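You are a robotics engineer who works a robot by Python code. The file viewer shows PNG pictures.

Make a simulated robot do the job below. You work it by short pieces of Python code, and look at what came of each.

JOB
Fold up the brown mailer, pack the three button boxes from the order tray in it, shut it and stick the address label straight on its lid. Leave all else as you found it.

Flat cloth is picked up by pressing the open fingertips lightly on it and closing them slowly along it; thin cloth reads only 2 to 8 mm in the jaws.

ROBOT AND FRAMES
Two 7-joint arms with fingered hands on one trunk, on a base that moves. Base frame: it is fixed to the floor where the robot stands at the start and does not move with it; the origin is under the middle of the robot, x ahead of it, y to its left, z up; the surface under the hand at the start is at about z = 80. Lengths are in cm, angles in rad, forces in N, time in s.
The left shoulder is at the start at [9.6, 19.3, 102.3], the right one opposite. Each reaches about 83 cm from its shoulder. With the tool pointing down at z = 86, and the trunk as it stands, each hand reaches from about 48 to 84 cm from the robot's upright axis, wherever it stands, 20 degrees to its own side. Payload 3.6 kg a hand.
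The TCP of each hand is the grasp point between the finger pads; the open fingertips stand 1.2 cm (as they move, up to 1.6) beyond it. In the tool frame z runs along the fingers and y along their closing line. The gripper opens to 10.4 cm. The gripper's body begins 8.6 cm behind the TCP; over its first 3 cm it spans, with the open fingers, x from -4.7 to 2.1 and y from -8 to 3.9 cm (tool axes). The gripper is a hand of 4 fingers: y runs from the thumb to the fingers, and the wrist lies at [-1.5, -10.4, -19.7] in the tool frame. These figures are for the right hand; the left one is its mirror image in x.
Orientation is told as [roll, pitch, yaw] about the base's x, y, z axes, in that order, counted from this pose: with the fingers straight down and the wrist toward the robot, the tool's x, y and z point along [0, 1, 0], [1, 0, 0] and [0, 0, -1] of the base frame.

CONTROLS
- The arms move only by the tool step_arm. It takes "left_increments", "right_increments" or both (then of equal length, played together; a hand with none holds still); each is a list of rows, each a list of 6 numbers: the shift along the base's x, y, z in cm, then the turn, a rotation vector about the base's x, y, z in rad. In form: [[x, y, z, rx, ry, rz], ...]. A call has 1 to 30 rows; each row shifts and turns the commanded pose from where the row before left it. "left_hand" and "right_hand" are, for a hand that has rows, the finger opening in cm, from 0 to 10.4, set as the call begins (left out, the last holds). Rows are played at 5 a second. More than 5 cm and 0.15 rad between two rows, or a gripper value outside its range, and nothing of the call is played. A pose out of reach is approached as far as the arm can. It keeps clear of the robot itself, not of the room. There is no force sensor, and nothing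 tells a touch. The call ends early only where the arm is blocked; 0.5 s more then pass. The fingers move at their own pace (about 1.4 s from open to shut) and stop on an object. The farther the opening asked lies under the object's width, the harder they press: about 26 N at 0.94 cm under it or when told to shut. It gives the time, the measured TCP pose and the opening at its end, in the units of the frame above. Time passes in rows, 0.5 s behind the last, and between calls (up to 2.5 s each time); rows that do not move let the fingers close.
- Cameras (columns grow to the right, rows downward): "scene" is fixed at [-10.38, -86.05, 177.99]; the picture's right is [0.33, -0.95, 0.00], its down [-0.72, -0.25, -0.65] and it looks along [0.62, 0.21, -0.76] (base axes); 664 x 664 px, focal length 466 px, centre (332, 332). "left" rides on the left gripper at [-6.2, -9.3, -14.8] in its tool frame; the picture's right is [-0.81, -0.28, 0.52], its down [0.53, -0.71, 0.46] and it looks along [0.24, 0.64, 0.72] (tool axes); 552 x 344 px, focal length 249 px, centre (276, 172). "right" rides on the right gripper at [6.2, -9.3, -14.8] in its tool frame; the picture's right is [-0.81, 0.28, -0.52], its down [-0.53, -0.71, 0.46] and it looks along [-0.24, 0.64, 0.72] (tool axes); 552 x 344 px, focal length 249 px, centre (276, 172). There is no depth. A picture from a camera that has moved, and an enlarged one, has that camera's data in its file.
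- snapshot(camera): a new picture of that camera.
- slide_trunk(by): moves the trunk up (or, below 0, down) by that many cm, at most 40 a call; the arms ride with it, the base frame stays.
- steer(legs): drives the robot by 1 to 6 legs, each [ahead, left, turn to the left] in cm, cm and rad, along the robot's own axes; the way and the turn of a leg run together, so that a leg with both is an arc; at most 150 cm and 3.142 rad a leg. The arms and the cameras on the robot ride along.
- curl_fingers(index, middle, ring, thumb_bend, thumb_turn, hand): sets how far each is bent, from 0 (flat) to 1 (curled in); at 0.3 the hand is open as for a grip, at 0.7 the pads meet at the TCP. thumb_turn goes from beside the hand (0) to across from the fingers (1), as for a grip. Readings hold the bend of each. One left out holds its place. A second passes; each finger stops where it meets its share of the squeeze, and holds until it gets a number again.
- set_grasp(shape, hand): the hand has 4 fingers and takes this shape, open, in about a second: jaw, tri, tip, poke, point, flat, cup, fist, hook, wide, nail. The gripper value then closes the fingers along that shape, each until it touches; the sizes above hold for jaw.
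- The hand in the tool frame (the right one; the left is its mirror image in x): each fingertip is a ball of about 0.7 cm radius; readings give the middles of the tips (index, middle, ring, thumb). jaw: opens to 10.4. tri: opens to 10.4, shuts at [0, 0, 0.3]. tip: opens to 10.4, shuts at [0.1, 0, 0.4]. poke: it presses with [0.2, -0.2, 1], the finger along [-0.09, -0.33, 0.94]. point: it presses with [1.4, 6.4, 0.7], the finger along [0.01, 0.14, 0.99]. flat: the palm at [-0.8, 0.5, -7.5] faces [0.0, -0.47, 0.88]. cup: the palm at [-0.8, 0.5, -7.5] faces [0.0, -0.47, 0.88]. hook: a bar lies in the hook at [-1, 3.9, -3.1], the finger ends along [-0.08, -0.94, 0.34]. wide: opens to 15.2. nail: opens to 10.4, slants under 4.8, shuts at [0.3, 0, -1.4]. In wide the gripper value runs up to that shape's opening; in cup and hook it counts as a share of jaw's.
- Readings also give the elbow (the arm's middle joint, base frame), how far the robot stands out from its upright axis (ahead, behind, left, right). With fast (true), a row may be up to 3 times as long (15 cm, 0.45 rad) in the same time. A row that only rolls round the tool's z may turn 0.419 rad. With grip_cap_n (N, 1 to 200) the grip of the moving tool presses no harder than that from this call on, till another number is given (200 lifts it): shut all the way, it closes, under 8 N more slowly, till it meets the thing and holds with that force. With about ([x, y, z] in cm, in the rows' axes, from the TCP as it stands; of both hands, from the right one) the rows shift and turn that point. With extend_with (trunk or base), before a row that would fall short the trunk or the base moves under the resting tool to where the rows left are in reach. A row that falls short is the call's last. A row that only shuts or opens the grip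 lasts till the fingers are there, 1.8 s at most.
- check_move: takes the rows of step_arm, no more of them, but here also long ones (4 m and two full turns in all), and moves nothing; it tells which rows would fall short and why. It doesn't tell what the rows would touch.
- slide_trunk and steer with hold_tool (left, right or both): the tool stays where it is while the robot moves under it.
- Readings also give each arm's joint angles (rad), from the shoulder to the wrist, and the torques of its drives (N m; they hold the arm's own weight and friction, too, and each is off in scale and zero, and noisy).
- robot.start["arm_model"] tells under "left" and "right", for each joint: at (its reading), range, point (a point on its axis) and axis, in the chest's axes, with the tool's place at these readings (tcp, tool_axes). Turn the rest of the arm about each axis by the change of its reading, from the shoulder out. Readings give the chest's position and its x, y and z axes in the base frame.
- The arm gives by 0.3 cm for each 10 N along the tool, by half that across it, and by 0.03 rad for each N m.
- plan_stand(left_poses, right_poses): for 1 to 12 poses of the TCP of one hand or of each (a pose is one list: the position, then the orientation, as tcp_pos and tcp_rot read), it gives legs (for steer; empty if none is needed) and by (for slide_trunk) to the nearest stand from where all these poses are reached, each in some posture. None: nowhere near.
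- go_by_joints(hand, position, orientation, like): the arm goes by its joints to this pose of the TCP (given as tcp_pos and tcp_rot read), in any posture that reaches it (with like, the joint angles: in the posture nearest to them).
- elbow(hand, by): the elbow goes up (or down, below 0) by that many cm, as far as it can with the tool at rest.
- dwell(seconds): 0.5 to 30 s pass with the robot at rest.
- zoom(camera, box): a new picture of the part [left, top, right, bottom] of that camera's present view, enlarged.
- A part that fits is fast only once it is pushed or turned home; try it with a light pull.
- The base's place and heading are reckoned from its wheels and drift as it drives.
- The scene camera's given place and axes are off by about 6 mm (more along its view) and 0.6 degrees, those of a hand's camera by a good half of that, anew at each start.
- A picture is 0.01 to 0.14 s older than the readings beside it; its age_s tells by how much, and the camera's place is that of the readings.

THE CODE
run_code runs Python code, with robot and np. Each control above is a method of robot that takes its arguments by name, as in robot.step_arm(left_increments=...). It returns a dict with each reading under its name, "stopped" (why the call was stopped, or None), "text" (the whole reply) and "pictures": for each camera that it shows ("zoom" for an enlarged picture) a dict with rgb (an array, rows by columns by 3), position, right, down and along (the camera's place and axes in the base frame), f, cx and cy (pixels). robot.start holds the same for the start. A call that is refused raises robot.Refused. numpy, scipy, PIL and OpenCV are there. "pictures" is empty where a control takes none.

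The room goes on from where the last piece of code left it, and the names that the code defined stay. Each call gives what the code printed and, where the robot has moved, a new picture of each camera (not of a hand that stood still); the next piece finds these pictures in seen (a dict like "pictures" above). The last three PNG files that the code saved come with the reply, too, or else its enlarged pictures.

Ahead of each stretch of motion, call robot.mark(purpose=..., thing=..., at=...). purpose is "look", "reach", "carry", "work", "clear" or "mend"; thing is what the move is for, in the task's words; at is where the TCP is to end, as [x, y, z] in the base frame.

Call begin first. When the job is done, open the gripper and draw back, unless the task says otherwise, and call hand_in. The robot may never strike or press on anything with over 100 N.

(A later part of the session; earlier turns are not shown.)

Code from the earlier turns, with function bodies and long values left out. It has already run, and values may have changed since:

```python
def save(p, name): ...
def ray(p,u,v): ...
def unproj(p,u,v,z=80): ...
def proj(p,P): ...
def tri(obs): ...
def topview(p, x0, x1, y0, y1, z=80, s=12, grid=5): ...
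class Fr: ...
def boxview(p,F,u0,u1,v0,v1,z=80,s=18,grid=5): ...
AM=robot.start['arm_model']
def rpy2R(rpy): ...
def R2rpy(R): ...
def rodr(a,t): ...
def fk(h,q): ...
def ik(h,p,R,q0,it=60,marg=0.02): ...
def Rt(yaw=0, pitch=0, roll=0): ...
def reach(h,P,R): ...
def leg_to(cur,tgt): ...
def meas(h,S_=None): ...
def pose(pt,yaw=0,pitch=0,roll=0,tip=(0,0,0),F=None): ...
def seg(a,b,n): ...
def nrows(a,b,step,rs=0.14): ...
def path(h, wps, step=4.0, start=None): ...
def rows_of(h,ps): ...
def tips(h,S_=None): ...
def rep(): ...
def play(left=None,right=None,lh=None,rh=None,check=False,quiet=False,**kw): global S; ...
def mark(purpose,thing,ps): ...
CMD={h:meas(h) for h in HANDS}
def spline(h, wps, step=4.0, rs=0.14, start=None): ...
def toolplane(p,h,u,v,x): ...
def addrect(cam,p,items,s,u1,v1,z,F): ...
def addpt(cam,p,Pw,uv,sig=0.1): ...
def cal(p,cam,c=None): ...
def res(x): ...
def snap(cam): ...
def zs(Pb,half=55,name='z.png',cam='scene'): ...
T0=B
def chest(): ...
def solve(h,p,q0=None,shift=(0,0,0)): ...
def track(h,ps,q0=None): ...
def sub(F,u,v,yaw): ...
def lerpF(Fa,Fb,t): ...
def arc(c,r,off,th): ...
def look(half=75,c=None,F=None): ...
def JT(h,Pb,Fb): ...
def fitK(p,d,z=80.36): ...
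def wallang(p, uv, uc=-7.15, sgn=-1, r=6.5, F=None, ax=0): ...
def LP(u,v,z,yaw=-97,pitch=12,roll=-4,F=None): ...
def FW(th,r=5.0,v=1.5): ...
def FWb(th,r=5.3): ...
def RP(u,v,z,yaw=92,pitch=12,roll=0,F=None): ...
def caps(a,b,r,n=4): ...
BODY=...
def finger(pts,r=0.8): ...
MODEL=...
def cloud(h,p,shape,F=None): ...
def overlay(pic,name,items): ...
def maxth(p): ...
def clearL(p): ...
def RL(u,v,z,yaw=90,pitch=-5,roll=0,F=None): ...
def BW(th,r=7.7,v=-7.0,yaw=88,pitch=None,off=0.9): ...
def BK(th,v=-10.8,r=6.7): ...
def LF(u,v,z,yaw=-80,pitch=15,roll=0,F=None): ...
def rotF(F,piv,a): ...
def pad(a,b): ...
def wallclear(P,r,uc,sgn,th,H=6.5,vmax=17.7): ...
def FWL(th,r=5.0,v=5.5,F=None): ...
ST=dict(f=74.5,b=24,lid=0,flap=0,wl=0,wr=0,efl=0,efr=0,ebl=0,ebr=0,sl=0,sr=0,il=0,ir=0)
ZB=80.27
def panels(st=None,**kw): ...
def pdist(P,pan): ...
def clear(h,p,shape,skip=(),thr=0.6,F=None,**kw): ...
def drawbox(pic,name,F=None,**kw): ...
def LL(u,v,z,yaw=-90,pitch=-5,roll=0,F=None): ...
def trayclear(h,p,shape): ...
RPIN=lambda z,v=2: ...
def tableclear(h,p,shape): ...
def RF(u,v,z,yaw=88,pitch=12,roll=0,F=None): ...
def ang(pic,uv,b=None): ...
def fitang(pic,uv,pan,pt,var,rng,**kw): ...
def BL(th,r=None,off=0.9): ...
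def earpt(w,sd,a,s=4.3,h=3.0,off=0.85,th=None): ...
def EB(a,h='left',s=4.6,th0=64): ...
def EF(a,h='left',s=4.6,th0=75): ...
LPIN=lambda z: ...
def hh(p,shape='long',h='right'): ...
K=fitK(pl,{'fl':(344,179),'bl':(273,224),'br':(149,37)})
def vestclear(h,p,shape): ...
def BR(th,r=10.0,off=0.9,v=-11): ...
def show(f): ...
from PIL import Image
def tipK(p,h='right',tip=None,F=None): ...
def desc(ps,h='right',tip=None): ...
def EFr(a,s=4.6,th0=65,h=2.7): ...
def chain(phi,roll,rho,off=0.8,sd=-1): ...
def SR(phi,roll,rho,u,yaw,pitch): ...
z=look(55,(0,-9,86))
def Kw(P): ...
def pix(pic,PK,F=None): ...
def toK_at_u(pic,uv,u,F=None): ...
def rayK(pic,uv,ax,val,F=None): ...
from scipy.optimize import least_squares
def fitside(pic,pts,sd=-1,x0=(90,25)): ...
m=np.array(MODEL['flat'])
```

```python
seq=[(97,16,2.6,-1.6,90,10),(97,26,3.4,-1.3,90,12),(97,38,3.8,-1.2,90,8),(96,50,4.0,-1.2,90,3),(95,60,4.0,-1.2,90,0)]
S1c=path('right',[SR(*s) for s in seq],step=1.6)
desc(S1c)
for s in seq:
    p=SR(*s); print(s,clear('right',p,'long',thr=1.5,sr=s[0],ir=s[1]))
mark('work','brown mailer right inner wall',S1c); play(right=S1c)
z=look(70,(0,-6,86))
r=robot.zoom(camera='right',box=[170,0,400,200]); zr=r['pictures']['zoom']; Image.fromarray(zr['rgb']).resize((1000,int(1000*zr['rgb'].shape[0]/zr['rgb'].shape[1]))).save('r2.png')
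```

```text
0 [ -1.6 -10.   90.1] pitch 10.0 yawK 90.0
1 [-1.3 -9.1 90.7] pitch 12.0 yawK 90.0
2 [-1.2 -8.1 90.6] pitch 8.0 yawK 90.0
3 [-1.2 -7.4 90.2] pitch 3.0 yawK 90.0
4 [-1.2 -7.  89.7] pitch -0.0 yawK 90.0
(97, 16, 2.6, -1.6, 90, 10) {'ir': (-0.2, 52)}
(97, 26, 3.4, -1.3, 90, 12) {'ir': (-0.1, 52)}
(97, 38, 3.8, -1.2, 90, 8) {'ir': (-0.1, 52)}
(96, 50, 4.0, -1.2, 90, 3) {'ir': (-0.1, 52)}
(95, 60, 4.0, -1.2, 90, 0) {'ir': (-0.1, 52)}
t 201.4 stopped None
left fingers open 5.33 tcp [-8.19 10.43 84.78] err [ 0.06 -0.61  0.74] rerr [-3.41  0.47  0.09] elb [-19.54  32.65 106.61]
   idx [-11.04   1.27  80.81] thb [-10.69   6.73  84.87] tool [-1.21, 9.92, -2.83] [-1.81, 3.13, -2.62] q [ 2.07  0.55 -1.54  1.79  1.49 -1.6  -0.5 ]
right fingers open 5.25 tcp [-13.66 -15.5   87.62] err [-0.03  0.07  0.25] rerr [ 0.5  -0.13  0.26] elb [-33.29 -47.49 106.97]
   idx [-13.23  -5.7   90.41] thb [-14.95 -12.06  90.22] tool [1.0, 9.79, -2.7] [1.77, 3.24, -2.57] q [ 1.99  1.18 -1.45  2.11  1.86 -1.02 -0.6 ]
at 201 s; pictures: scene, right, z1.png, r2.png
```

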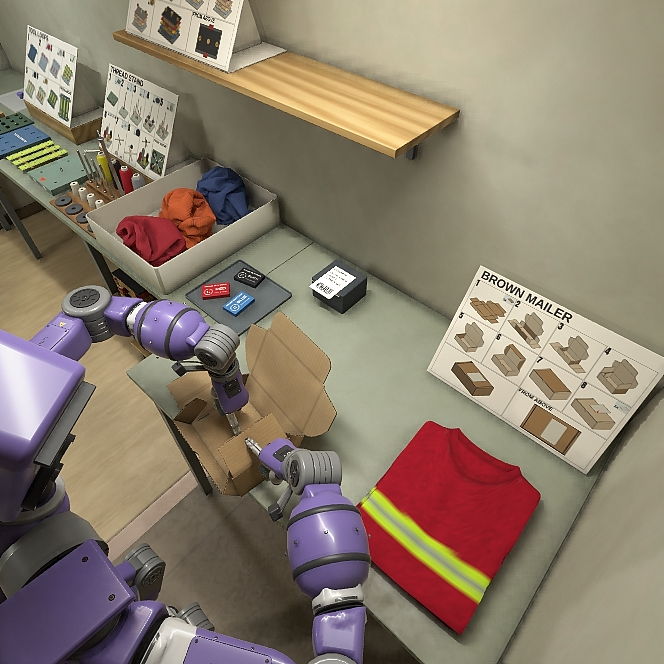

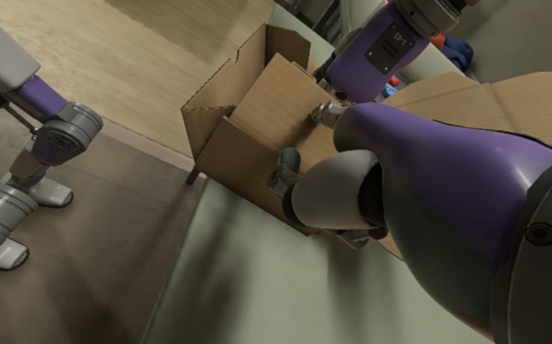

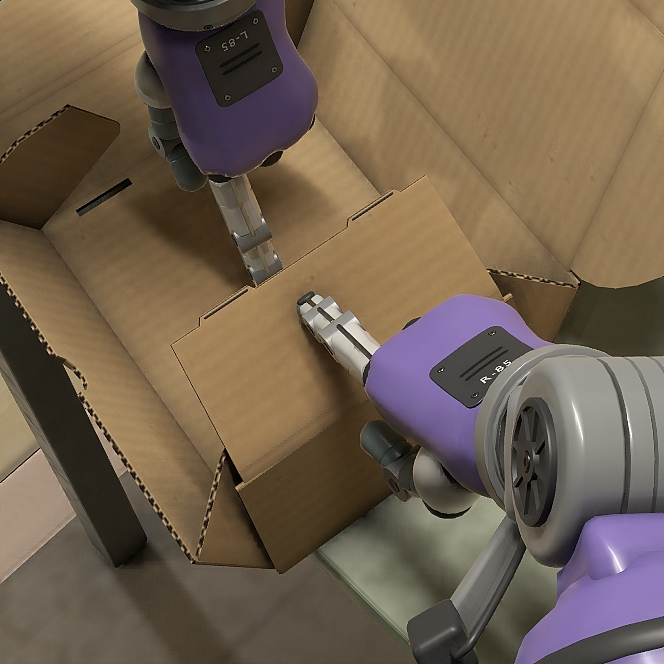

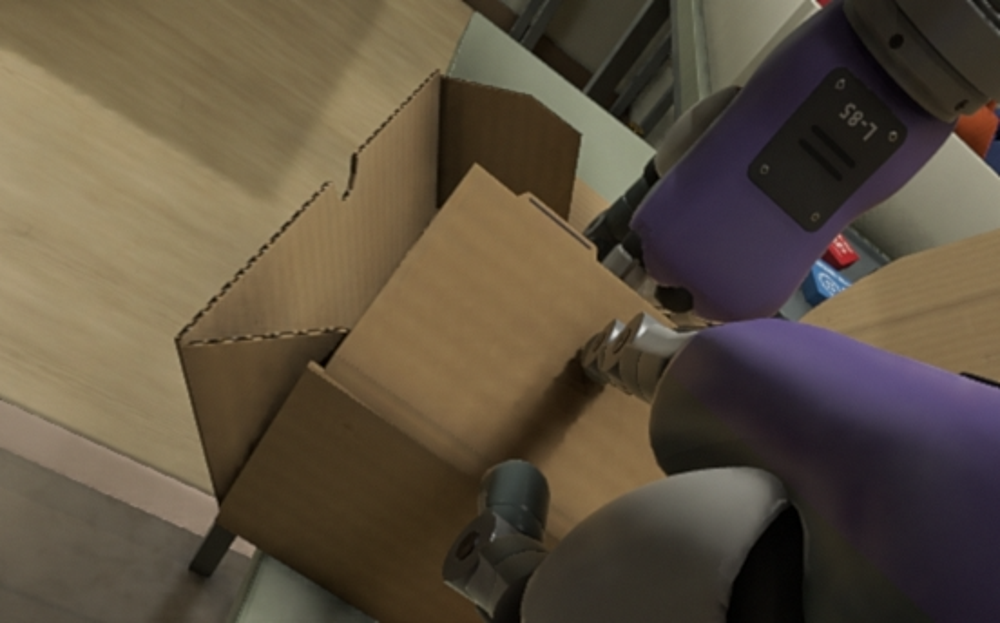

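```python
print(fitside(z,[((-7.27,-6.55),(236,487)),((7.27,-6.55),(511,295)),((-6.55,6.3),(171,345)),((6.55,6.3),(426,175))],x0=(95,55)))
print('back',fitang(z,(579,282),'b',(-11.03,6.5),'b',(40,90)),'front',fitang(z,(193,562),'f',(-11.03,6.5),'f',(40,90)))
print('foot',rayK(z,(279,573),2,80.2))
z2=look(110)
```

```text
(array([103.9,  33.4]), np.float64(1.6))
back (62.5, 1.6) front (60.0, 0.7)
foot [ -7.3  -11.27  80.2 ]
at 201 s; pictures: z1.png
```

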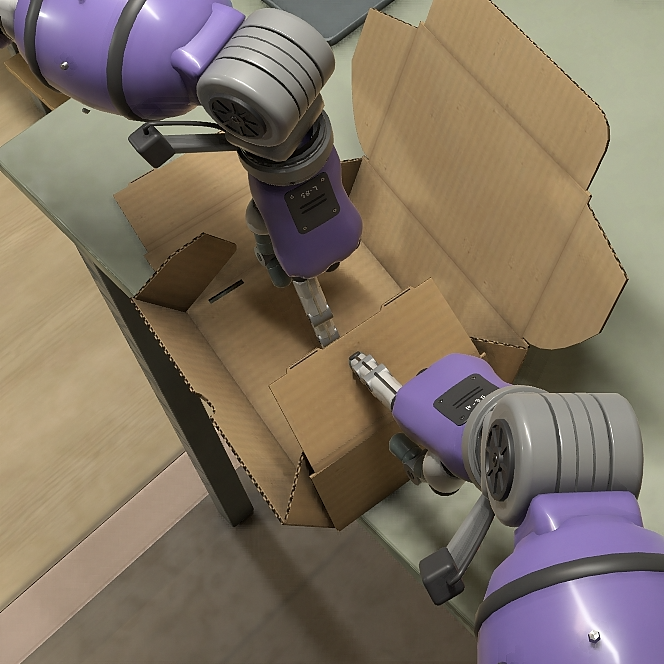

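```python
from scipy.spatial.transform import Rotation as Rot
ST.update(b=62.5,f=60)
def JW(h,Fp,Tp,u=-1.1,F=None):
    """jaw pose from finger-tip centre and thumb-tip centre (v,z); returns pose, opening"""
    F=F or K
    Fp=np.array(Fp,float);Tp=np.array(Tp,float); d=Fp-Tp; sg=1 if h=='right' else -1
    pit=np.degrees(np.arctan2(d[1],sg*d[0])); c=(Fp+Tp)/2
    return pose((u,c[0],c[1]),90*sg,pit,tip=(0,0,0.55),F=F), np.linalg.norm(d)-1.4
def JF(h,Fp,pit,w,u=-1.1,F=None):
    sg=1 if h=='right' else -1
    return pose((u,Fp[0],Fp[1]),90*sg,pit,tip=(0,w/2+0.7,0.55),F=F or K)
HM=(1.05,7.8,-3.53)
def HH(u,z,roll,v=11.8,pit=25,yaw=-90):
    """left 'horns': point between index and ring; roll>0: ring higher"""
    p=pose((u,v,ZB+z),yaw,pit,tip=HM,F=K)
    c=K.w((u,v,ZB+z)); Rr=Rot.from_rotvec(K.R@np.array([0,-1.0,0])*np.radians(roll)).as_matrix()
    return (c+Rr@(p[0]-c),Rr@p[1])
def HI(uz,roll,**k): return HH(uz[0]+2.19*np.cos(np.radians(roll)),uz[1]+2.19*np.sin(np.radians(roll)),roll,**k)
def HR(uz,roll,**k): return HH(uz[0]-2.19*np.cos(np.radians(roll)),uz[1]-2.19*np.sin(np.radians(roll)),roll,**k)
def Cc(th,sg,dz=0,s=6.27,h=5.93):
    t=np.radians(th); return (sg*(7.15-s*np.sin(t)+h*np.cos(t)),h*np.sin(t)+s*np.cos(t)+dz)
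p=HI(Cc(60,-1,1.2),12); print(np.round(tipK(p,'left',(-1.15,9.56,-2.54)),2),np.round(tipK(p,'left',(3.26,9.83,-2.35)),2))
seq=[(96,48,4.4,-1.2,90,0),(86,64,4.4,-1.2,90,0),(76,78,4.4,-1.2,90,0),(68,88,4.4,-1.2,90,0)]
R1=path('right',[SR(*s) for s in seq],step=1.3)
desc(R1)
J0=JF('right',(-14.6,91.8),43,4.7)
R2=spline('right',[RL(-1.2,-12,91.2,90,6),RL(-1.6,-13,94.5,90,22),J0],step=3.0,start=R1[-1])
desc(R2)
La=spline('left',[LL(-0.3,1.2,84,-90,-36),LL(-2,5,90,-90,-10),HI(Cc(60,-1,2.2),12)],step=4.0)
desc(La,'left')
for i,p in enumerate(La): print(i,clear('left',p,'long',thr=1.5,sr=62,ir=58),round(trayclear('left',p,'long'),1))
play(right=R1+R2,check=True); play(left=La+[HI(Cc(79,-1,-0.6),14),HR(Cc(62,1,0.5),-12),HR(Cc(84,1,-0.6),-12),HH(0,4.8,0)],check=True)
```

```text
[-4.66  9.79 89.59] [-0.34  9.46 90.45]
0 [-1.2 -7.2 90.6] pitch 0.0 yawK 90.0
1 [-1.2 -8.  90.3] pitch 0.0 yawK 90.0
2 [-1.2 -9.  89.8] pitch 0.0 yawK 90.0
3 [-1.2 -9.8 89.4] pitch 0.0 yawK 90.0
0 [ -1.2 -12.1  91.5] pitch 7.0 yawK 90.0
1 [ -1.4 -12.5  93. ] pitch 14.0 yawK 90.0
2 [ -1.6 -13.   94.4] pitch 22.0 yawK 90.0
3 [ -1.8 -13.1  95.8] pitch 29.0 yawK 90.0
4 [ -2.  -12.6  97.1] pitch 36.0 yawK 90.0
5 [ -2.2 -11.8  98.4] pitch 43.0 yawK 90.0
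0 [-0.3  1.2 84.1] pitch -36.0 yawK -90.0
1 [-0.6  1.7 86.2] pitch -28.0 yawK -90.0
2 [-1.3  3.2 88.1] pitch -20.0 yawK -90.0
3 [-1.9  4.7 89.6] pitch -12.0 yawK -90.0
4 [-2.4  5.7 90.8] pitch -5.0 yawK -90.0
5 [-3.   6.7 91.4] pitch 3.0 yawK -91.0
6 [-3.6  7.7 91.5] pitch 10.0 yawK -92.0
7 [-4.1  8.8 91.2] pitch 17.0 yawK -94.0
8 [-4.6  9.7 90.4] pitch 24.0 yawK -96.0
Traceback (most recent call last):
  File "code122", line 32, in <module>
    for i,p in enumerate(La): print(i,clear('left',p,'long',thr=1.5,sr=62,ir=58),round(trayclear('left',p,'long'),1))
                                                                                 ~~~~~^^^^^^^^^^^^^^^^^^^^^^^^^^^^^^
TypeError: type tuple doesn't define __round__ method
at 201 s; pictures: none, as the robot has not moved
```

```python
R1=path('right',[RL(-1.2,-7.7,89.7,90,0),RL(-1.2,-8.5,89.5,90,0),RL(-1.2,-9.3,89.1,90,0),RL(-1.2,-10.0,88.7,90,0)],step=1.3)
R2=spline('right',[RL(-1.2,-12,90.8,90,6),RL(-1.6,-13.4,94.5,90,22),J0],step=3.0,start=R1[-1])
for i,p in enumerate(La): print(i,clear('left',p,'long',thr=1.5,sr=62,ir=58),trayclear('left',p,'long'))
play(right=R1+R2,check=True); play(left=La+[HI(Cc(79,-1,-0.6),14),HR(Cc(62,1,0.5),-12),HR(Cc(84,1,-0.6),-12),HH(0,4.8,0)],check=True)
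```

```text
0 {} (23.2, 83.4)
1 {} (22.8, 85.5)
2 {} (21.9, 87.4)
3 {} (21.2, 88.9)
4 {} (20.8, 90.1)
5 {} (20.3, 89.7)
6 {} (19.7, 88.7)
7 {} (19.0, 87.3)
8 {} (18.2, 85.5)
10 rows: every row is in reach
right fingertips at the last pose, as now bent (base frame): [[23.8, -57.7, 98.8], [19.9, -66.9, 94.0], [20.9, -68.2, 94.2], [20.2, -61.2, 94.3]]
13 rows: every row is in reach
left fingertips at the last pose, as now bent (base frame): [[34.5, -39.4, 85.4], [42.1, -31.4, 83.6], [43.7, -31.8, 83.9], [37.3, -33.9, 82.4]]
at 201 s; pictures: scene
```

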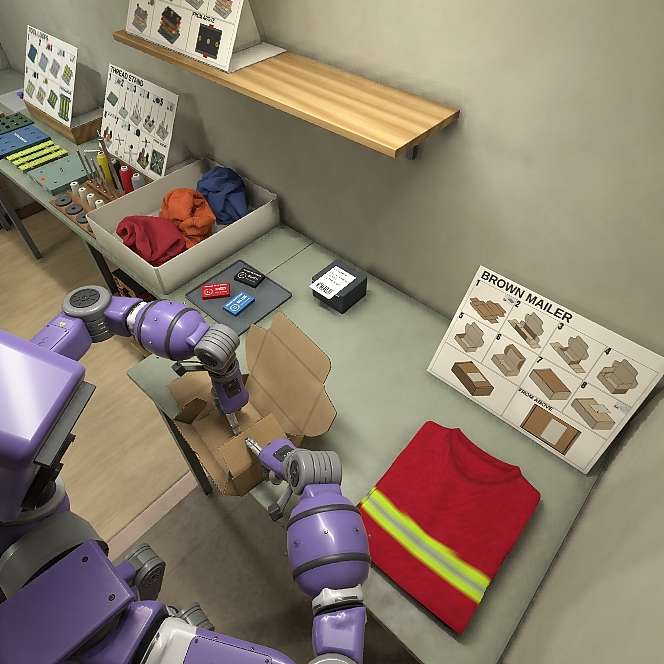

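```python
mark('work','brown mailer right inner wall',R1); play(right=R1)
z=look(70,(0,-6,86)); Image.open('z1.png').save('z0.png')
mark('reach','brown mailer right inner wall',R2); play(right=R2,quiet=True)
S=robot.set_grasp(shape='jaw',hand='right'); rep()
z=look(110)
```

```text
t 202.8 stopped None
left fingers open 5.3 tcp [-8.16 10.43 84.78] err [ 0.09 -0.6   0.74] rerr [-3.4   0.51  0.25] elb [-19.45  32.49 106.52]
   idx [-11.04   1.34  80.71] thb [-10.64   6.73  84.87] tool [-1.28, 9.93, -2.71] [-1.81, 3.13, -2.62] q [ 2.07  0.55 -1.54  1.79  1.49 -1.6  -0.5 ]
right fingers open 5.09 tcp [-14.1  -18.46  86.55] err [-0.02  0.04  0.2 ] rerr [ 0.4  -0.06  0.03] elb [-35.37 -48.6  106.85]
   idx [-12.96  -8.99  89.06] thb [-15.36 -15.01  89.14] tool [0.3, 9.55, -2.44] [1.77, 3.24, -2.57] q [ 1.95  1.26 -1.44  2.1   1.9  -1.03 -0.71]
t 205.8 stopped None
left fingers open 5.27 tcp [-8.16 10.43 84.78] err [ 0.09 -0.6   0.74] rerr [-3.34  0.55  0.17] elb [-19.45  32.49 106.52]
   idx [-11.     1.31  80.75] thb [-10.65   6.73  84.87] tool [-1.22, 9.92, -2.77] [-1.81, 3.13, -2.62] q [ 2.07  0.54 -1.54  1.79  1.49 -1.6  -0.5 ]
right jaw open 9.57 tcp [-14.82 -16.05  90.16] err [-0.07 -0.03  0.04] rerr [ 0.02 -0.05  0.22] elb [-41.64 -50.19 104.12]
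   idx [-14.9  -11.47  94.1 ] thb [-15.51 -19.48  86.37] tool [0.75, 5.99, 0.2] [0.18, -5.14, 0.38] q [ 1.28  1.4  -0.99  1.99  2.85 -0.83 -1.69]
at 206 s; pictures: scene, right, z0.png, z1.png
```

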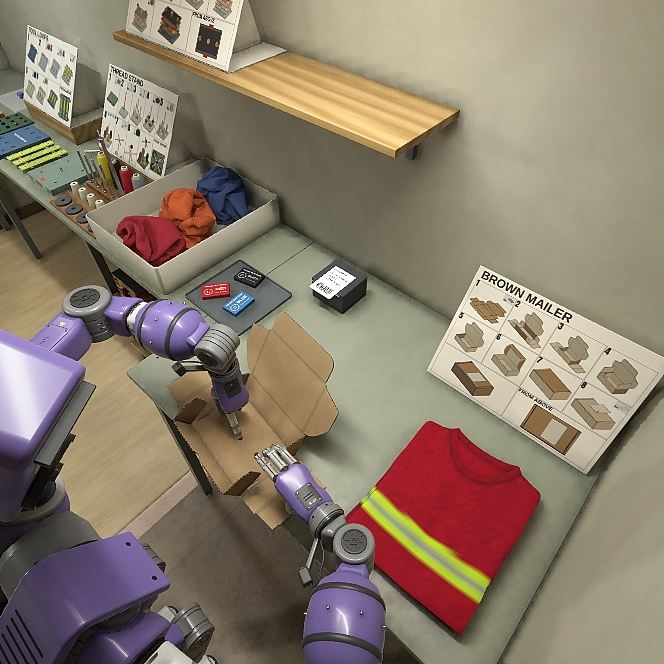

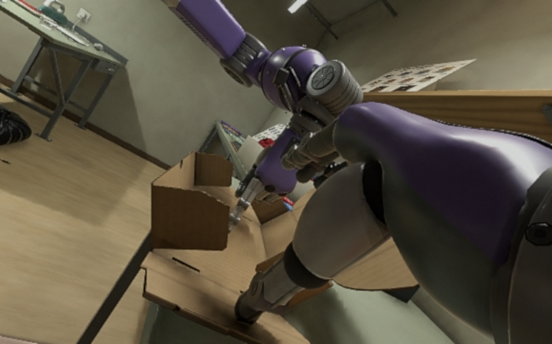

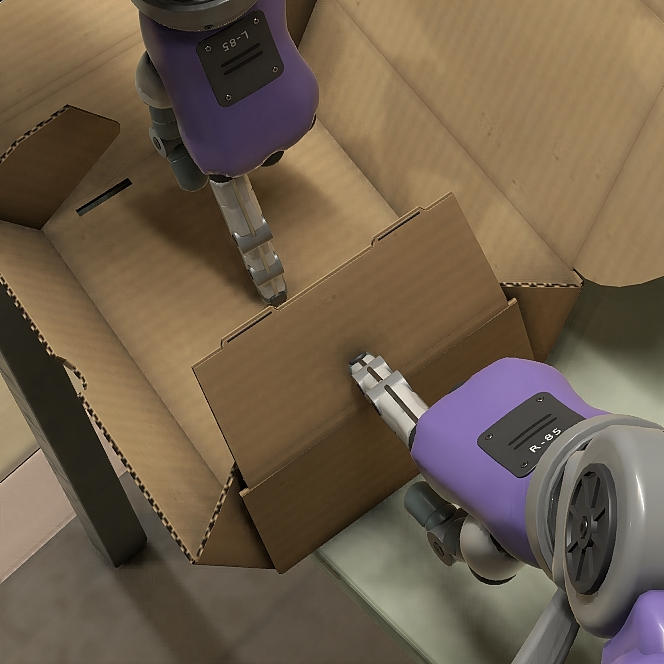

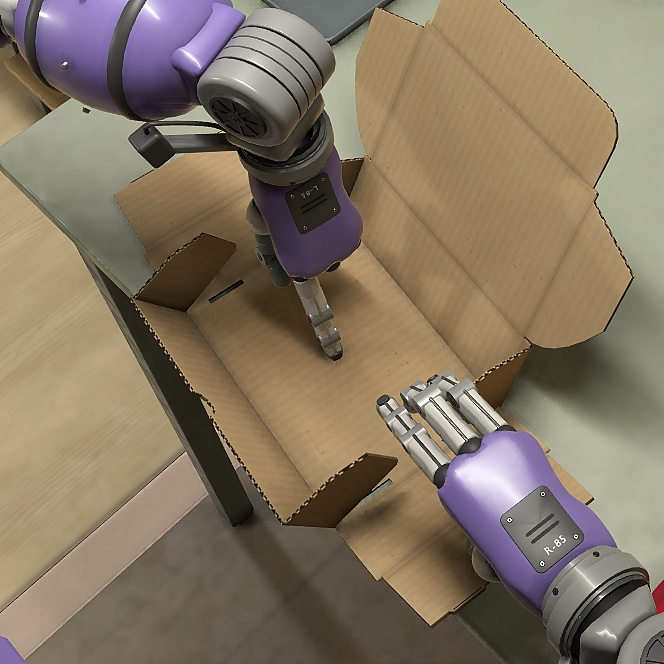

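```python
z=look(70,(0,-16,84))
p=snap('right'); Image.fromarray(p['rgb']).resize((1104,688),Image.LANCZOS).save('r.png')
r=robot.zoom(camera='right',box=[120,130,340,344]); zr=r['pictures']['zoom']; Image.fromarray(zr['rgb']).resize((1000,int(1000*zr['rgb'].shape[0]/zr['rgb'].shape[1]))).save('r2.png')
print(r['right_fingertips'],r['right_bend'],r['right_opening'])
```

```text
Traceback (most recent call last):
  File "code125", line 5, in <module>
    print(r['right_fingertips'],r['right_bend'],r['right_opening'])
          ~^^^^^^^^^^^^^^^^^^^^
KeyError: 'right_fingertips'
at 206 s; pictures: z1.png, r.png, r2.png
```

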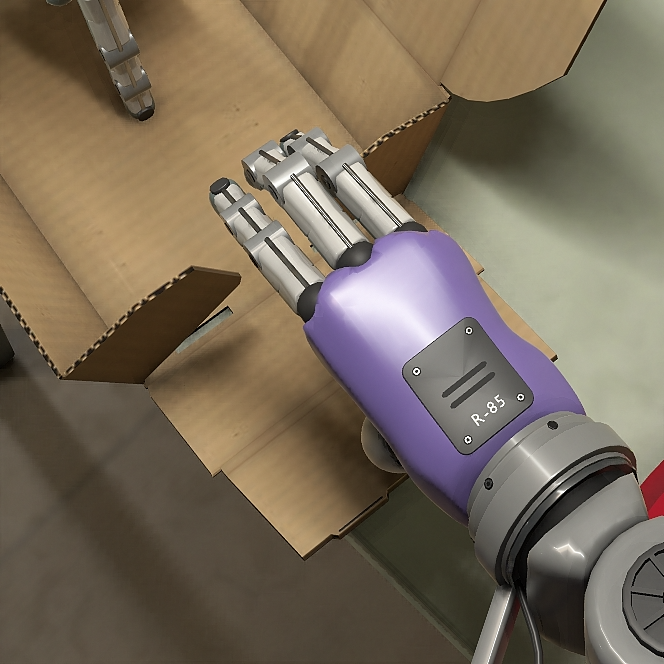

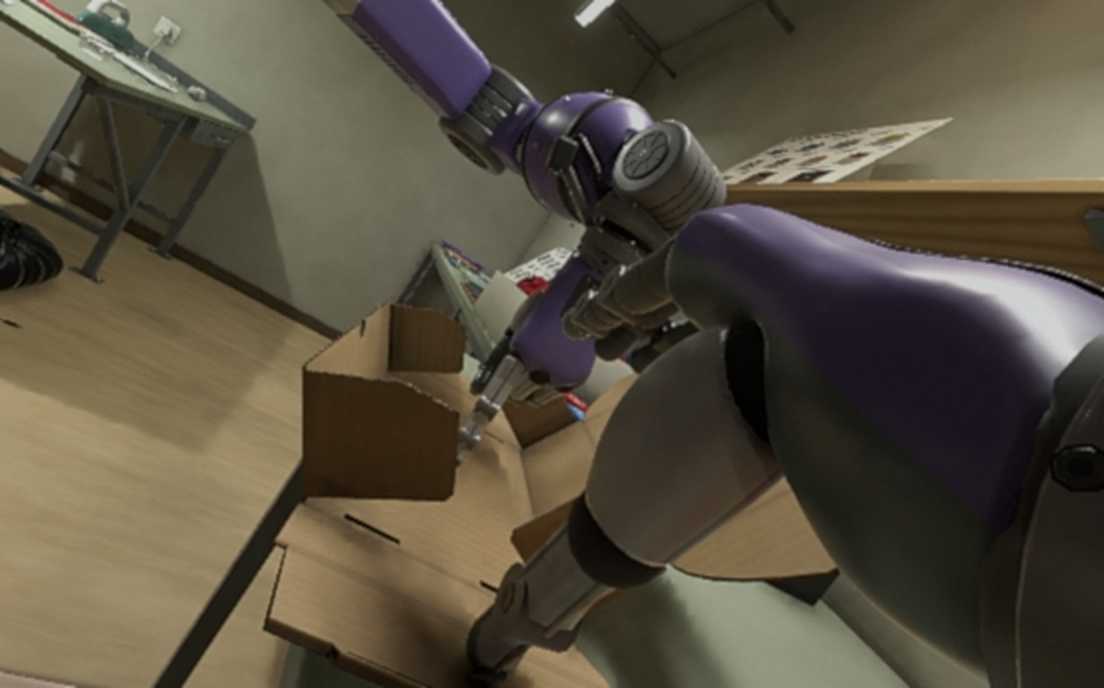

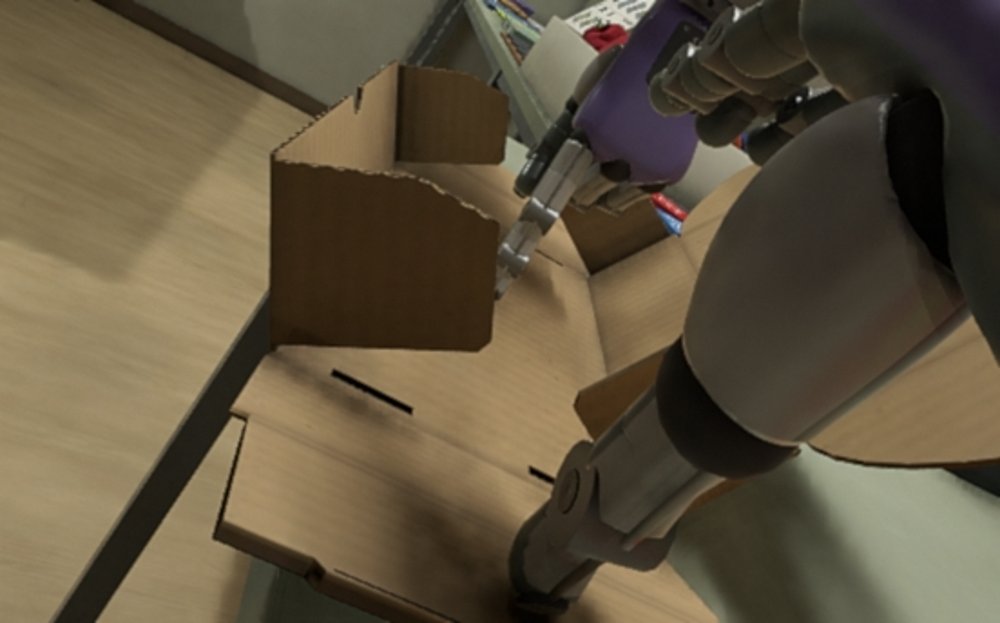

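```python
print(fitside(z,[((-7.27,-6.55),(214,476)),((7.27,-6.55),(484,270)),((-6.55,6.3),(305,559)),((6.55,6.3),(557,358))],x0=(30,10)))
print('back',fitang(z,(450,95),'b',(-11.03,6.5),'b',(40,90)),'front',fitang(z,(61,378),'f',(-11.03,6.5),'f',(40,90)))
print(S['right_fingertips'],S['right_bend'])
pm=meas('right')
for t in S['right_fingertips']: print(np.round(K.l(pm[0]+pm[1]@np.array(t)),2))
```

```text
(array([21. ,  5.1]), np.float64(1.1))
back (60.5, 2.1) front (60.0, 0.9)
[[0.75, 5.99, 0.2], [-0.97, 5.2, 0.53], [-2.78, 5.22, 0.22], [0.18, -5.14, 0.38]] [0.28, 0.35, 0.35, 0.33, 0.97]
[ -1.93 -12.73  94.1 ]
[ -0.21 -13.07  93.32]
[  1.6  -13.26  93.56]
[ -1.33 -20.74  86.37]
at 206 s; pictures: none, as the robot has not moved
```

```python
def RT(u,v,z,yaw=90,pit=43,h='right',F=None): return pose((u,v,z),yaw,pit,tip=(0,0,0),F=F or K)
R3=spline('right',[RT(-1.1,-20.5,91.3,90,46),RT(-1.1,-25.5,90.8,90,52)],step=2.2)
for p in R3: print(np.round(K.l(p[0]),1),np.round(T0.l(p[0]+p[1]@np.array([-1.5,-10.4,-19.7])),1))
mark('mend','brown mailer right side wall',R3); play(right=R3)
z=look(70,(0,-16,84))
```

```text
[ -1.1 -19.2  91.1] [-16.8 -39.2  97.7]
[ -1.1 -21.2  91.3] [-17.1 -41.5  97.2]
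[ -1.1 -23.3  91.2] [-17.5 -43.8  96.1]
[ -1.1 -25.5  90.8] [-17.8 -46.1  94.7]
t 207.7 stopped None
left fingers open 5.29 tcp [-8.16 10.4  84.79] err [ 0.1  -0.63  0.75] rerr [-3.34  0.55  0.17] elb [-19.45  32.49 106.52]
   idx [-10.98   1.36  80.77] thb [-10.65   6.7   84.88] tool [-1.21, 9.85, -2.73] [-1.81, 3.13, -2.62] q [ 2.07  0.54 -1.54  1.79  1.49 -1.6  -0.5 ]
right jaw open 10.29 tcp [-15.82 -24.28  91.01] err [ 0.18 -0.06  0.21] rerr [-0.04 -0.06 -0.  ] elb [-45.95 -49.71  99.74]
   idx [-15.97 -20.42  95.39] thb [-16.37 -27.75  86.25] tool [0.72, 5.79, 0.29] [0.02, -5.91, 0.17] q [ 0.45  1.29 -0.07  1.78  2.86 -1.2  -1.71]
at 208 s; pictures: scene, right, z1.png
```

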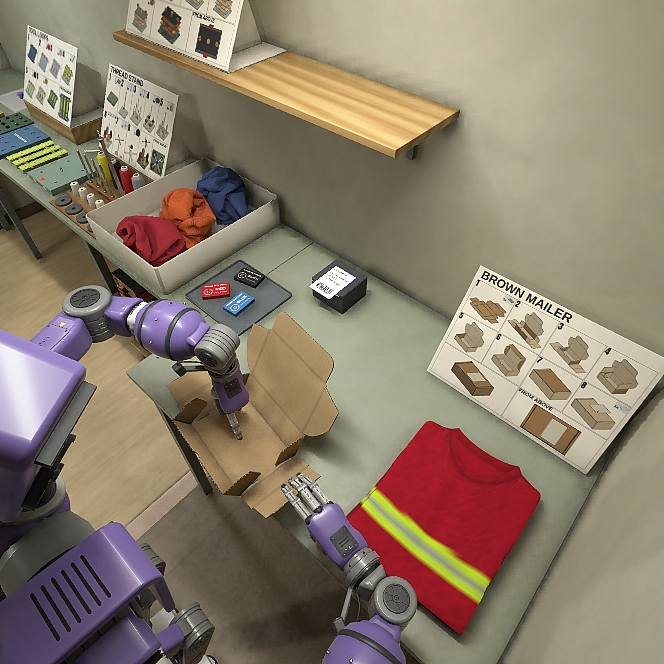

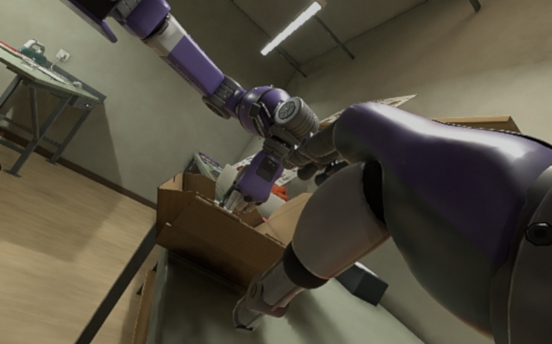

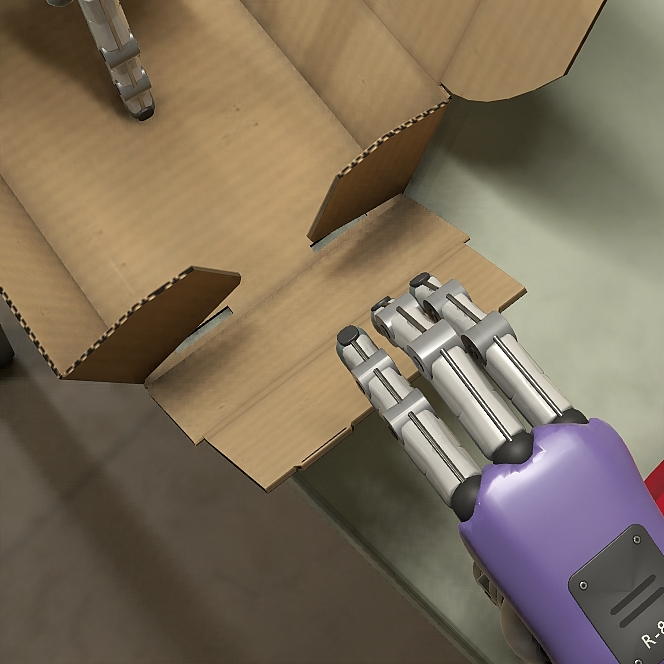

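```python
print(fitside(z,[((-7.27,-6.55),(196,446)),((7.27,-6.55),(470,239)),((-6.55,6.3),(268,492)),((6.55,6.3),(527,290))],x0=(45,10)))
print(S['right_joint angles'],S['right_elbow'],AM['right']['range'])
```

```text
(array([37.6,  4.6]), np.float64(1.9))
[0.445, 1.292, -0.07, 1.777, 2.859, -1.203, -1.714] [-20.67, -81.18, 99.74] [[-1.15192, 2.96706], [-0.40143, 2.56563], [-2.56563, 2.56563], [0.03491, 2.51327], [-2.86234, 2.86234], [-2.00713, 2.00713], [-3.00197, 3.00197]]
at 208 s; pictures: none, as the robot has not moved
```

```python
ST.update(sr=37.6,ir=4.6,b=60.5,f=60)
def jawcloud(h,w):
    """rough sphere model of the jaw at opening w (tool frame)"""
    pts=[list(x) for x in BODY]
    def two(m,t,l1,l2,sg):
        m=np.array(m);t=np.array(t);d=t-m;L=np.linalg.norm(d);a=np.arccos(np.clip((l1*l1+L*L-l2*l2)/(2*l1*L),-1,1));b=np.arctan2(d[1],d[0])-sg*a
        return m+l1*np.array([np.cos(b),np.sin(b)])
    y=w/2+0.7; zt=0.35+0.5*np.sin(np.pi*min(w,10.4)/10.4)
    for x0,x1,my,l1,l2,dz in ((1.1,0.6,2.5,4.3,4.0,0),(-1.1,-1.1,2.8,4.6,4.2,0.05),(-3.3,-2.8,2.3,4.3,4.0,-0.35)):
        m=(my,-6.3);t=(y,zt+dz);k=two(m,t,l1,l2,1)
        for s in (0,.5,1): pts.append([x0+(x1-x0)*s*.5,*(np.array(m)*(1-s)+k*s),0.85])
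        for s in (.33,.66,1): pts.append([x0+(x1-x0)*(.5+.5*s),*(k*(1-s)+np.array(t)*s),0.8 if s<1 else 0.7])
    m=(-3.3,-9.0);t=(-y,zt-0.1);k=two(m,t,5.5,4.9,-1)
    for s in (0,.5,.85): pts.append([0.3,*(np.array(m)*(1-s)+k*s),1.5])
    for s in (0,.33,.66,1): pts.append([0,*(k*(1-s)+np.array(t)*s),0.85 if s<1 else 0.7])
    return np.array(pts,float)
def jclear(h,p,w,thr=1.0,**kw):
    MODEL['jaw']=jawcloud(h,w); return clear(h,p,'jaw',thr=thr,**kw),tableclear(h,p,'jaw')
R4=spline('right',[RT(-1.1,-28,88.5,90,42),RT(-1.1,-28,85.3,90,30),RT(-1.1,-26.6,84.0,90,25)],step=2.0)
for i,p in enumerate(R4): print(np.round(K.l(p[0]),1),jclear('right',p,max(1.5,10.4-1.4*(i+1))),vestclear('right',p,'jaw'))
La=spline('left',[LL(-0.3,1.2,84,-90,-36),LL(-2,5,90,-90,-10),HI(Cc(60,-1,2.0),12)],step=4.0)
print(len(La),len(R4))
play(left=La,right=R4,check=True)
```

```text
[ -1.1 -27.2  89.8] ({}, 4.8) 5.6
[ -1.1 -28.   88.5] ({}, 4.2) 5.5
[ -1.1 -28.   86.8] ({}, 3.1) 5.3
[ -1.1 -28.   85.1] ({}, 2.1) 4.9
[ -1.1 -26.6  84. ] ({'ir': (0.5, 24)}, 1.5) 5.0
9 5
9 rows: every row is in reach
left fingertips at the last pose, as now bent (base frame): [[32.4, -38.0, 90.8], [40.3, -30.2, 89.5], [41.7, -30.6, 90.1], [35.6, -32.9, 87.8]]
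right fingertips at the last pose, as now bent (base frame): [[18.7, -65.6, 86.3], [20.3, -66.5, 86.2], [21.6, -67.4, 86.6], [13.7, -75.0, 81.4]]
at 208 s; pictures: scene
```

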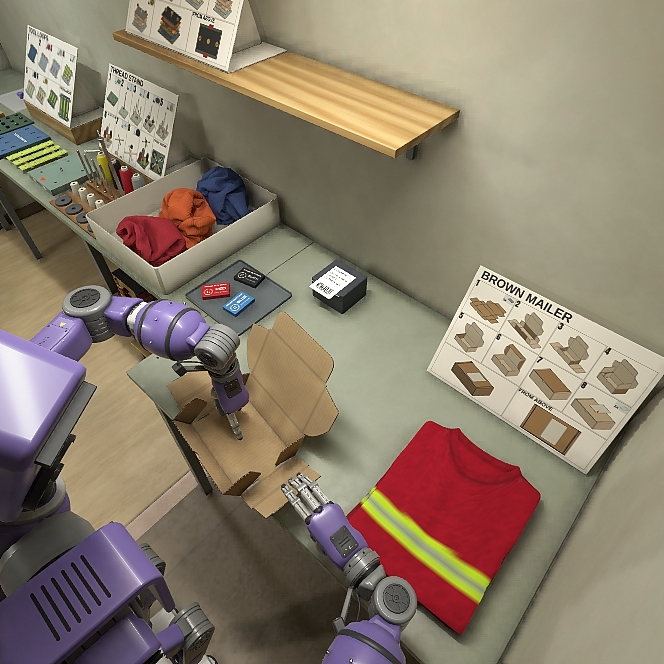

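```python
La=spline('left',[LL(-0.3,1.2,84,-90,-36),LL(-2,5,91,-90,-10),HI(Cc(60,-1,4.2),12)],step=4.0)
R4=spline('right',[RT(-1.1,-28,88.5,90,42),RT(-1.1,-28,85.3,90,30),RT(-1.1,-26.8,84.0,90,25)],step=1.1)
print(len(La),len(R4))
mark('reach','brown mailer left ears',La); play(left=La,right=R4,rh=1.5,quiet=True)
S=robot.curl_fingers(ring=0,thumb_bend=0,thumb_turn=0,hand='left'); rep()
print(S['left_fingertips'])
def tipsK(h,F=None):
    pm=meas(h); F=F or K
    return np.round([F.l(pm[0]+pm[1]@np.array(t))-np.array([0,0,ZB]) for t in S[h+'_fingertips']],2).tolist()
print(tipsK('left')); print(tipsK('right'))
z=look(110)
```

```text
9 8
t 211.8 stopped None
left fingers open 15.02 tcp [-10.54  18.08  86.74] err [ 0.12 -0.26  0.12] rerr [-0.21  0.07  0.38] elb [-35.94  47.49 102.46]
   idx [-14.1   10.78  92.81] thb [-14.82  24.94  84.14] tool [-1.17, 9.74, -2.54] [-5.64, -6.21, -1.31] q [ 1.56  1.22 -1.1   1.76  2.44 -1.13 -1.64]
right jaw open 1.58 tcp [-16.14 -25.43  84.07] err [0.05 0.07 0.07] rerr [-0.06  0.11  0.25] elb [-45.14 -49.88 101.31]
   idx [-16.6  -23.79  84.35] thb [-16.3  -26.66  83.17] tool [0.69, 1.53, 0.4] [-0.03, -1.5, 0.3] q [ 0.54  1.34 -0.14  1.88  2.36 -1.11 -1.42]
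[[-1.17, 9.74, -2.54], [1.01, -0.77, -5.71], [2.69, -0.37, -3.36], [-5.64, -6.21, -1.31]]
[[-4.49, 9.39, 12.54], [-2.1, 20.27, 11.41], [-0.04, 18.92, 9.85], [-7.32, 23.28, 3.87]]
[[-1.75, -25.17, 4.08], [0.11, -25.23, 4.09], [1.72, -25.33, 4.4], [-1.02, -27.95, 2.9]]
at 212 s; pictures: scene, right, left, z1.png
```

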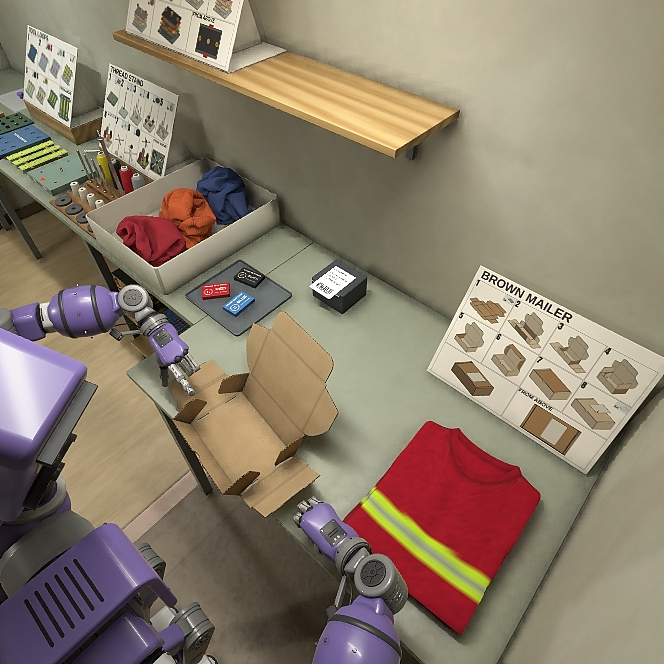

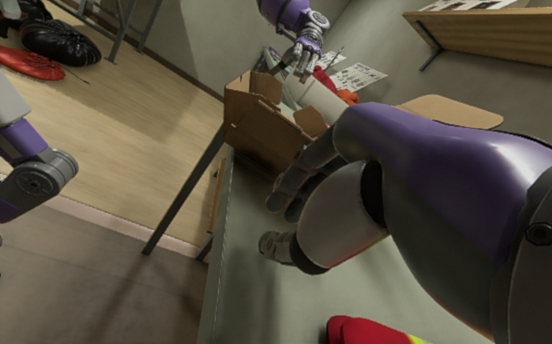

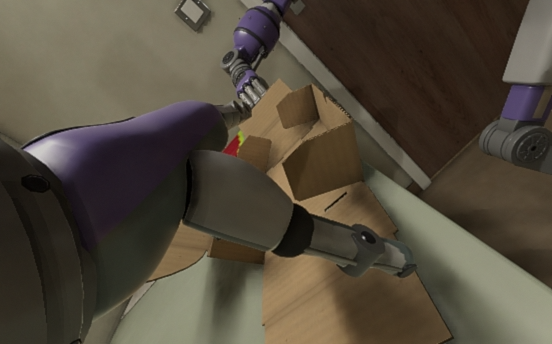

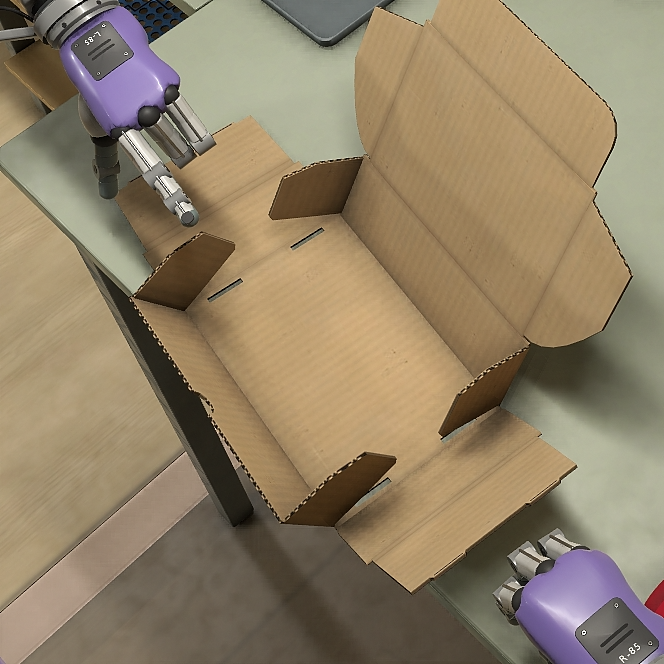

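```python
r=robot.check_move(left_increments=[[0,0,0,0,0,0]]); print(r.keys()); print(r['text'])
r2=robot.snapshot(camera='left'); print(r2.keys()); Image.fromarray(r2['pictures']['left']['rgb']).resize((1104,688),Image.LANCZOS).save('r.png')
z=look(60,(-2,15,87))
```

```text
dict_keys(['stopped', 'text', 'every row is in reach', 'left fingertips at the last pose, as now bent (base frame)', 'pictures'])
every row is in reach
left fingertips at the last pose, as now bent (base frame): [[32.5, -38.1, 92.7], [40.3, -30.2, 91.7], [41.4, -32.4, 90.2], [37.5, -24.8, 84.1]]
dict_keys(['stopped', 'text', 'taken', 'pictures'])
at 212 s; pictures: scene, r.png, z1.png
```

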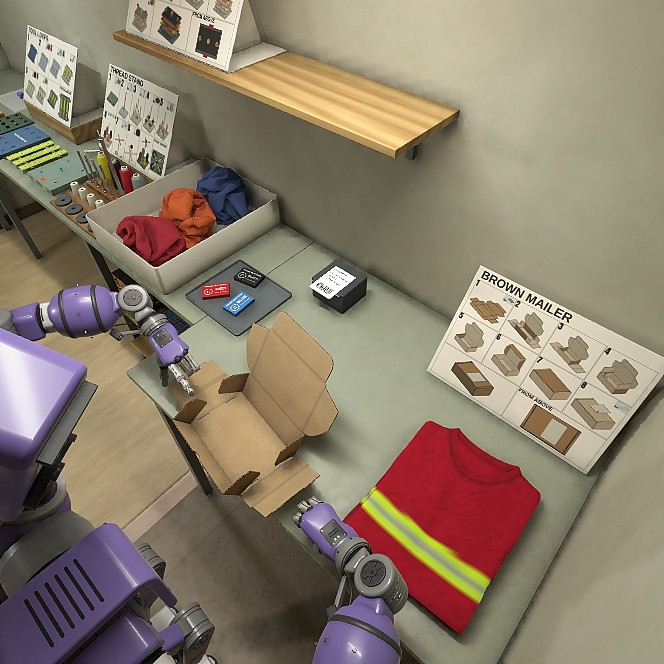

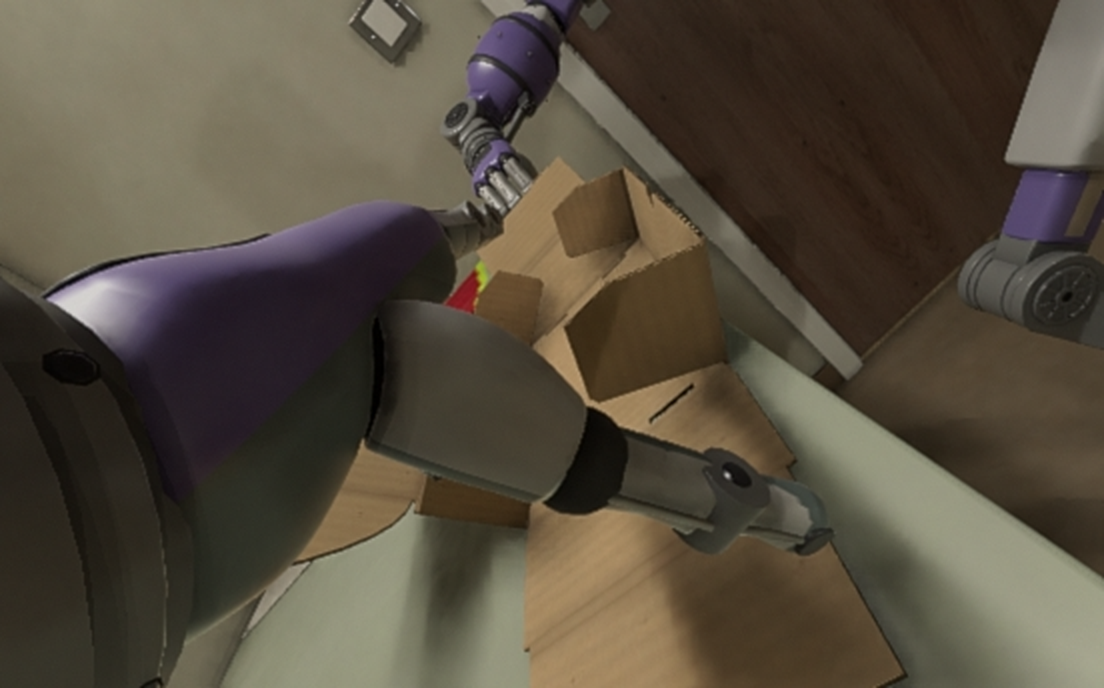

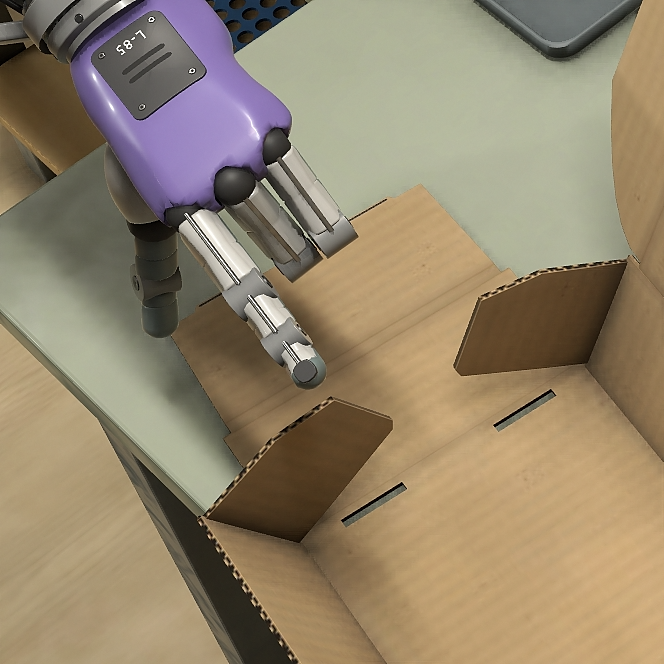

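```python
print(S['left_bend'])
mark('mend','left hand shape for the brown mailer ears',[CMD['left']])
S=robot.set_grasp(shape='flat',hand='left'); print(S['left_bend'],S['left_fingertips'])
S=robot.curl_fingers(middle=1,hand='left'); print(S['left_bend'],S['left_fingertips'])
print(tipsK('left'))
z=look(60,(-2,15,87))
```

```text
[0.0, 1.0, 0.83, 0.22, 0.65]
[0.01, 0.04, 0.04, 0.33, 0.1] [[-1.12, 9.46, -2.09], [1.11, 10.13, -1.36], [3.3, 9.37, -2.1], [-4.69, 5.3, -4.54]]
[0.0, 0.36, 0.01, 0.73, 0.06] [[-1.14, 9.72, -2.58], [1.12, 4.87, 0.85], [3.27, 9.72, -2.36], [-3.96, 5.64, -4.67]]
[[-4.46, 9.42, 12.57], [-1.2, 12.37, 7.98], [-0.1, 9.36, 13.29], [-7.28, 13.98, 12.13]]
at 214 s; pictures: scene, left, z1.png
```

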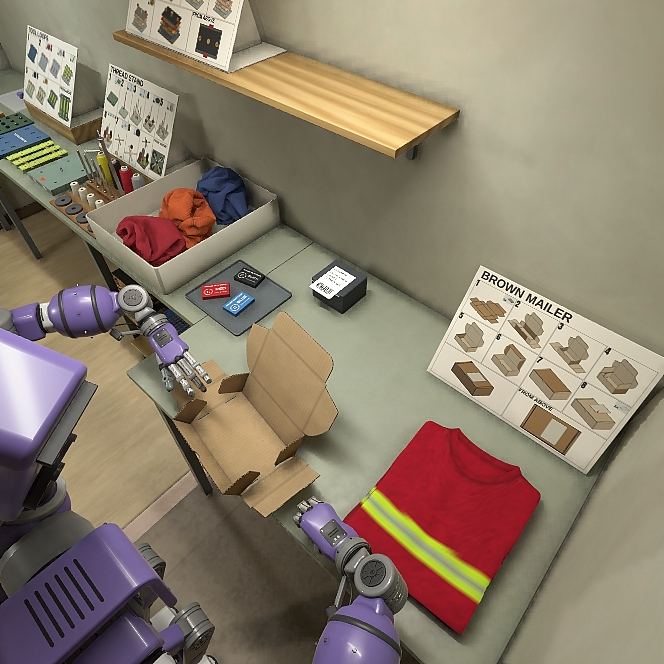

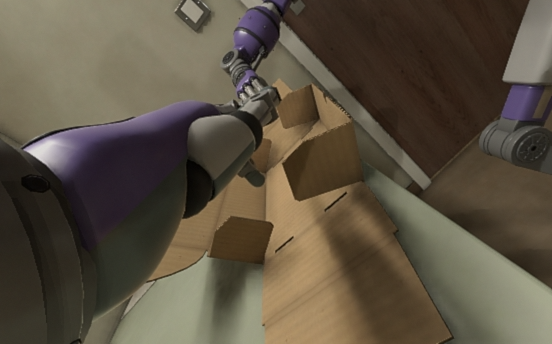

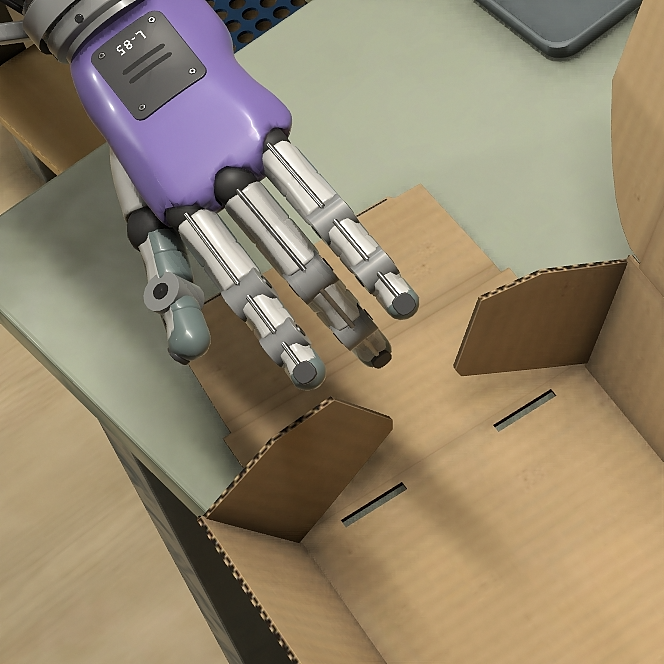

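```python
drawbox(z,'o.png')
print(fitang(z,(331,398),'efl',(4.2,6.1),'efl',(70,100)),fitang(z,(393,419),'efl',(6.7,4.8),'efl',(70,100)))
print(fitang(z,(478,298),'ebl',(6.7,4.8),'ebl',(70,100)),fitang(z,(456,372),'ebl',(6.7,0.5),'ebl',(70,100)))
print(fitang(z,(626,261),'b',(11.03,6.5),'b',(40,90)),fitang(z,(199,518),'f',(11.03,6.5),'f',(40,90)))
```

```text
(87.5, 72.8) (99.5, 45.0)
(80.5, 4.7) (81.0, 0.3)
(64.0, 3.0) (60.0, 3.6)
at 214 s; pictures: o.png
```

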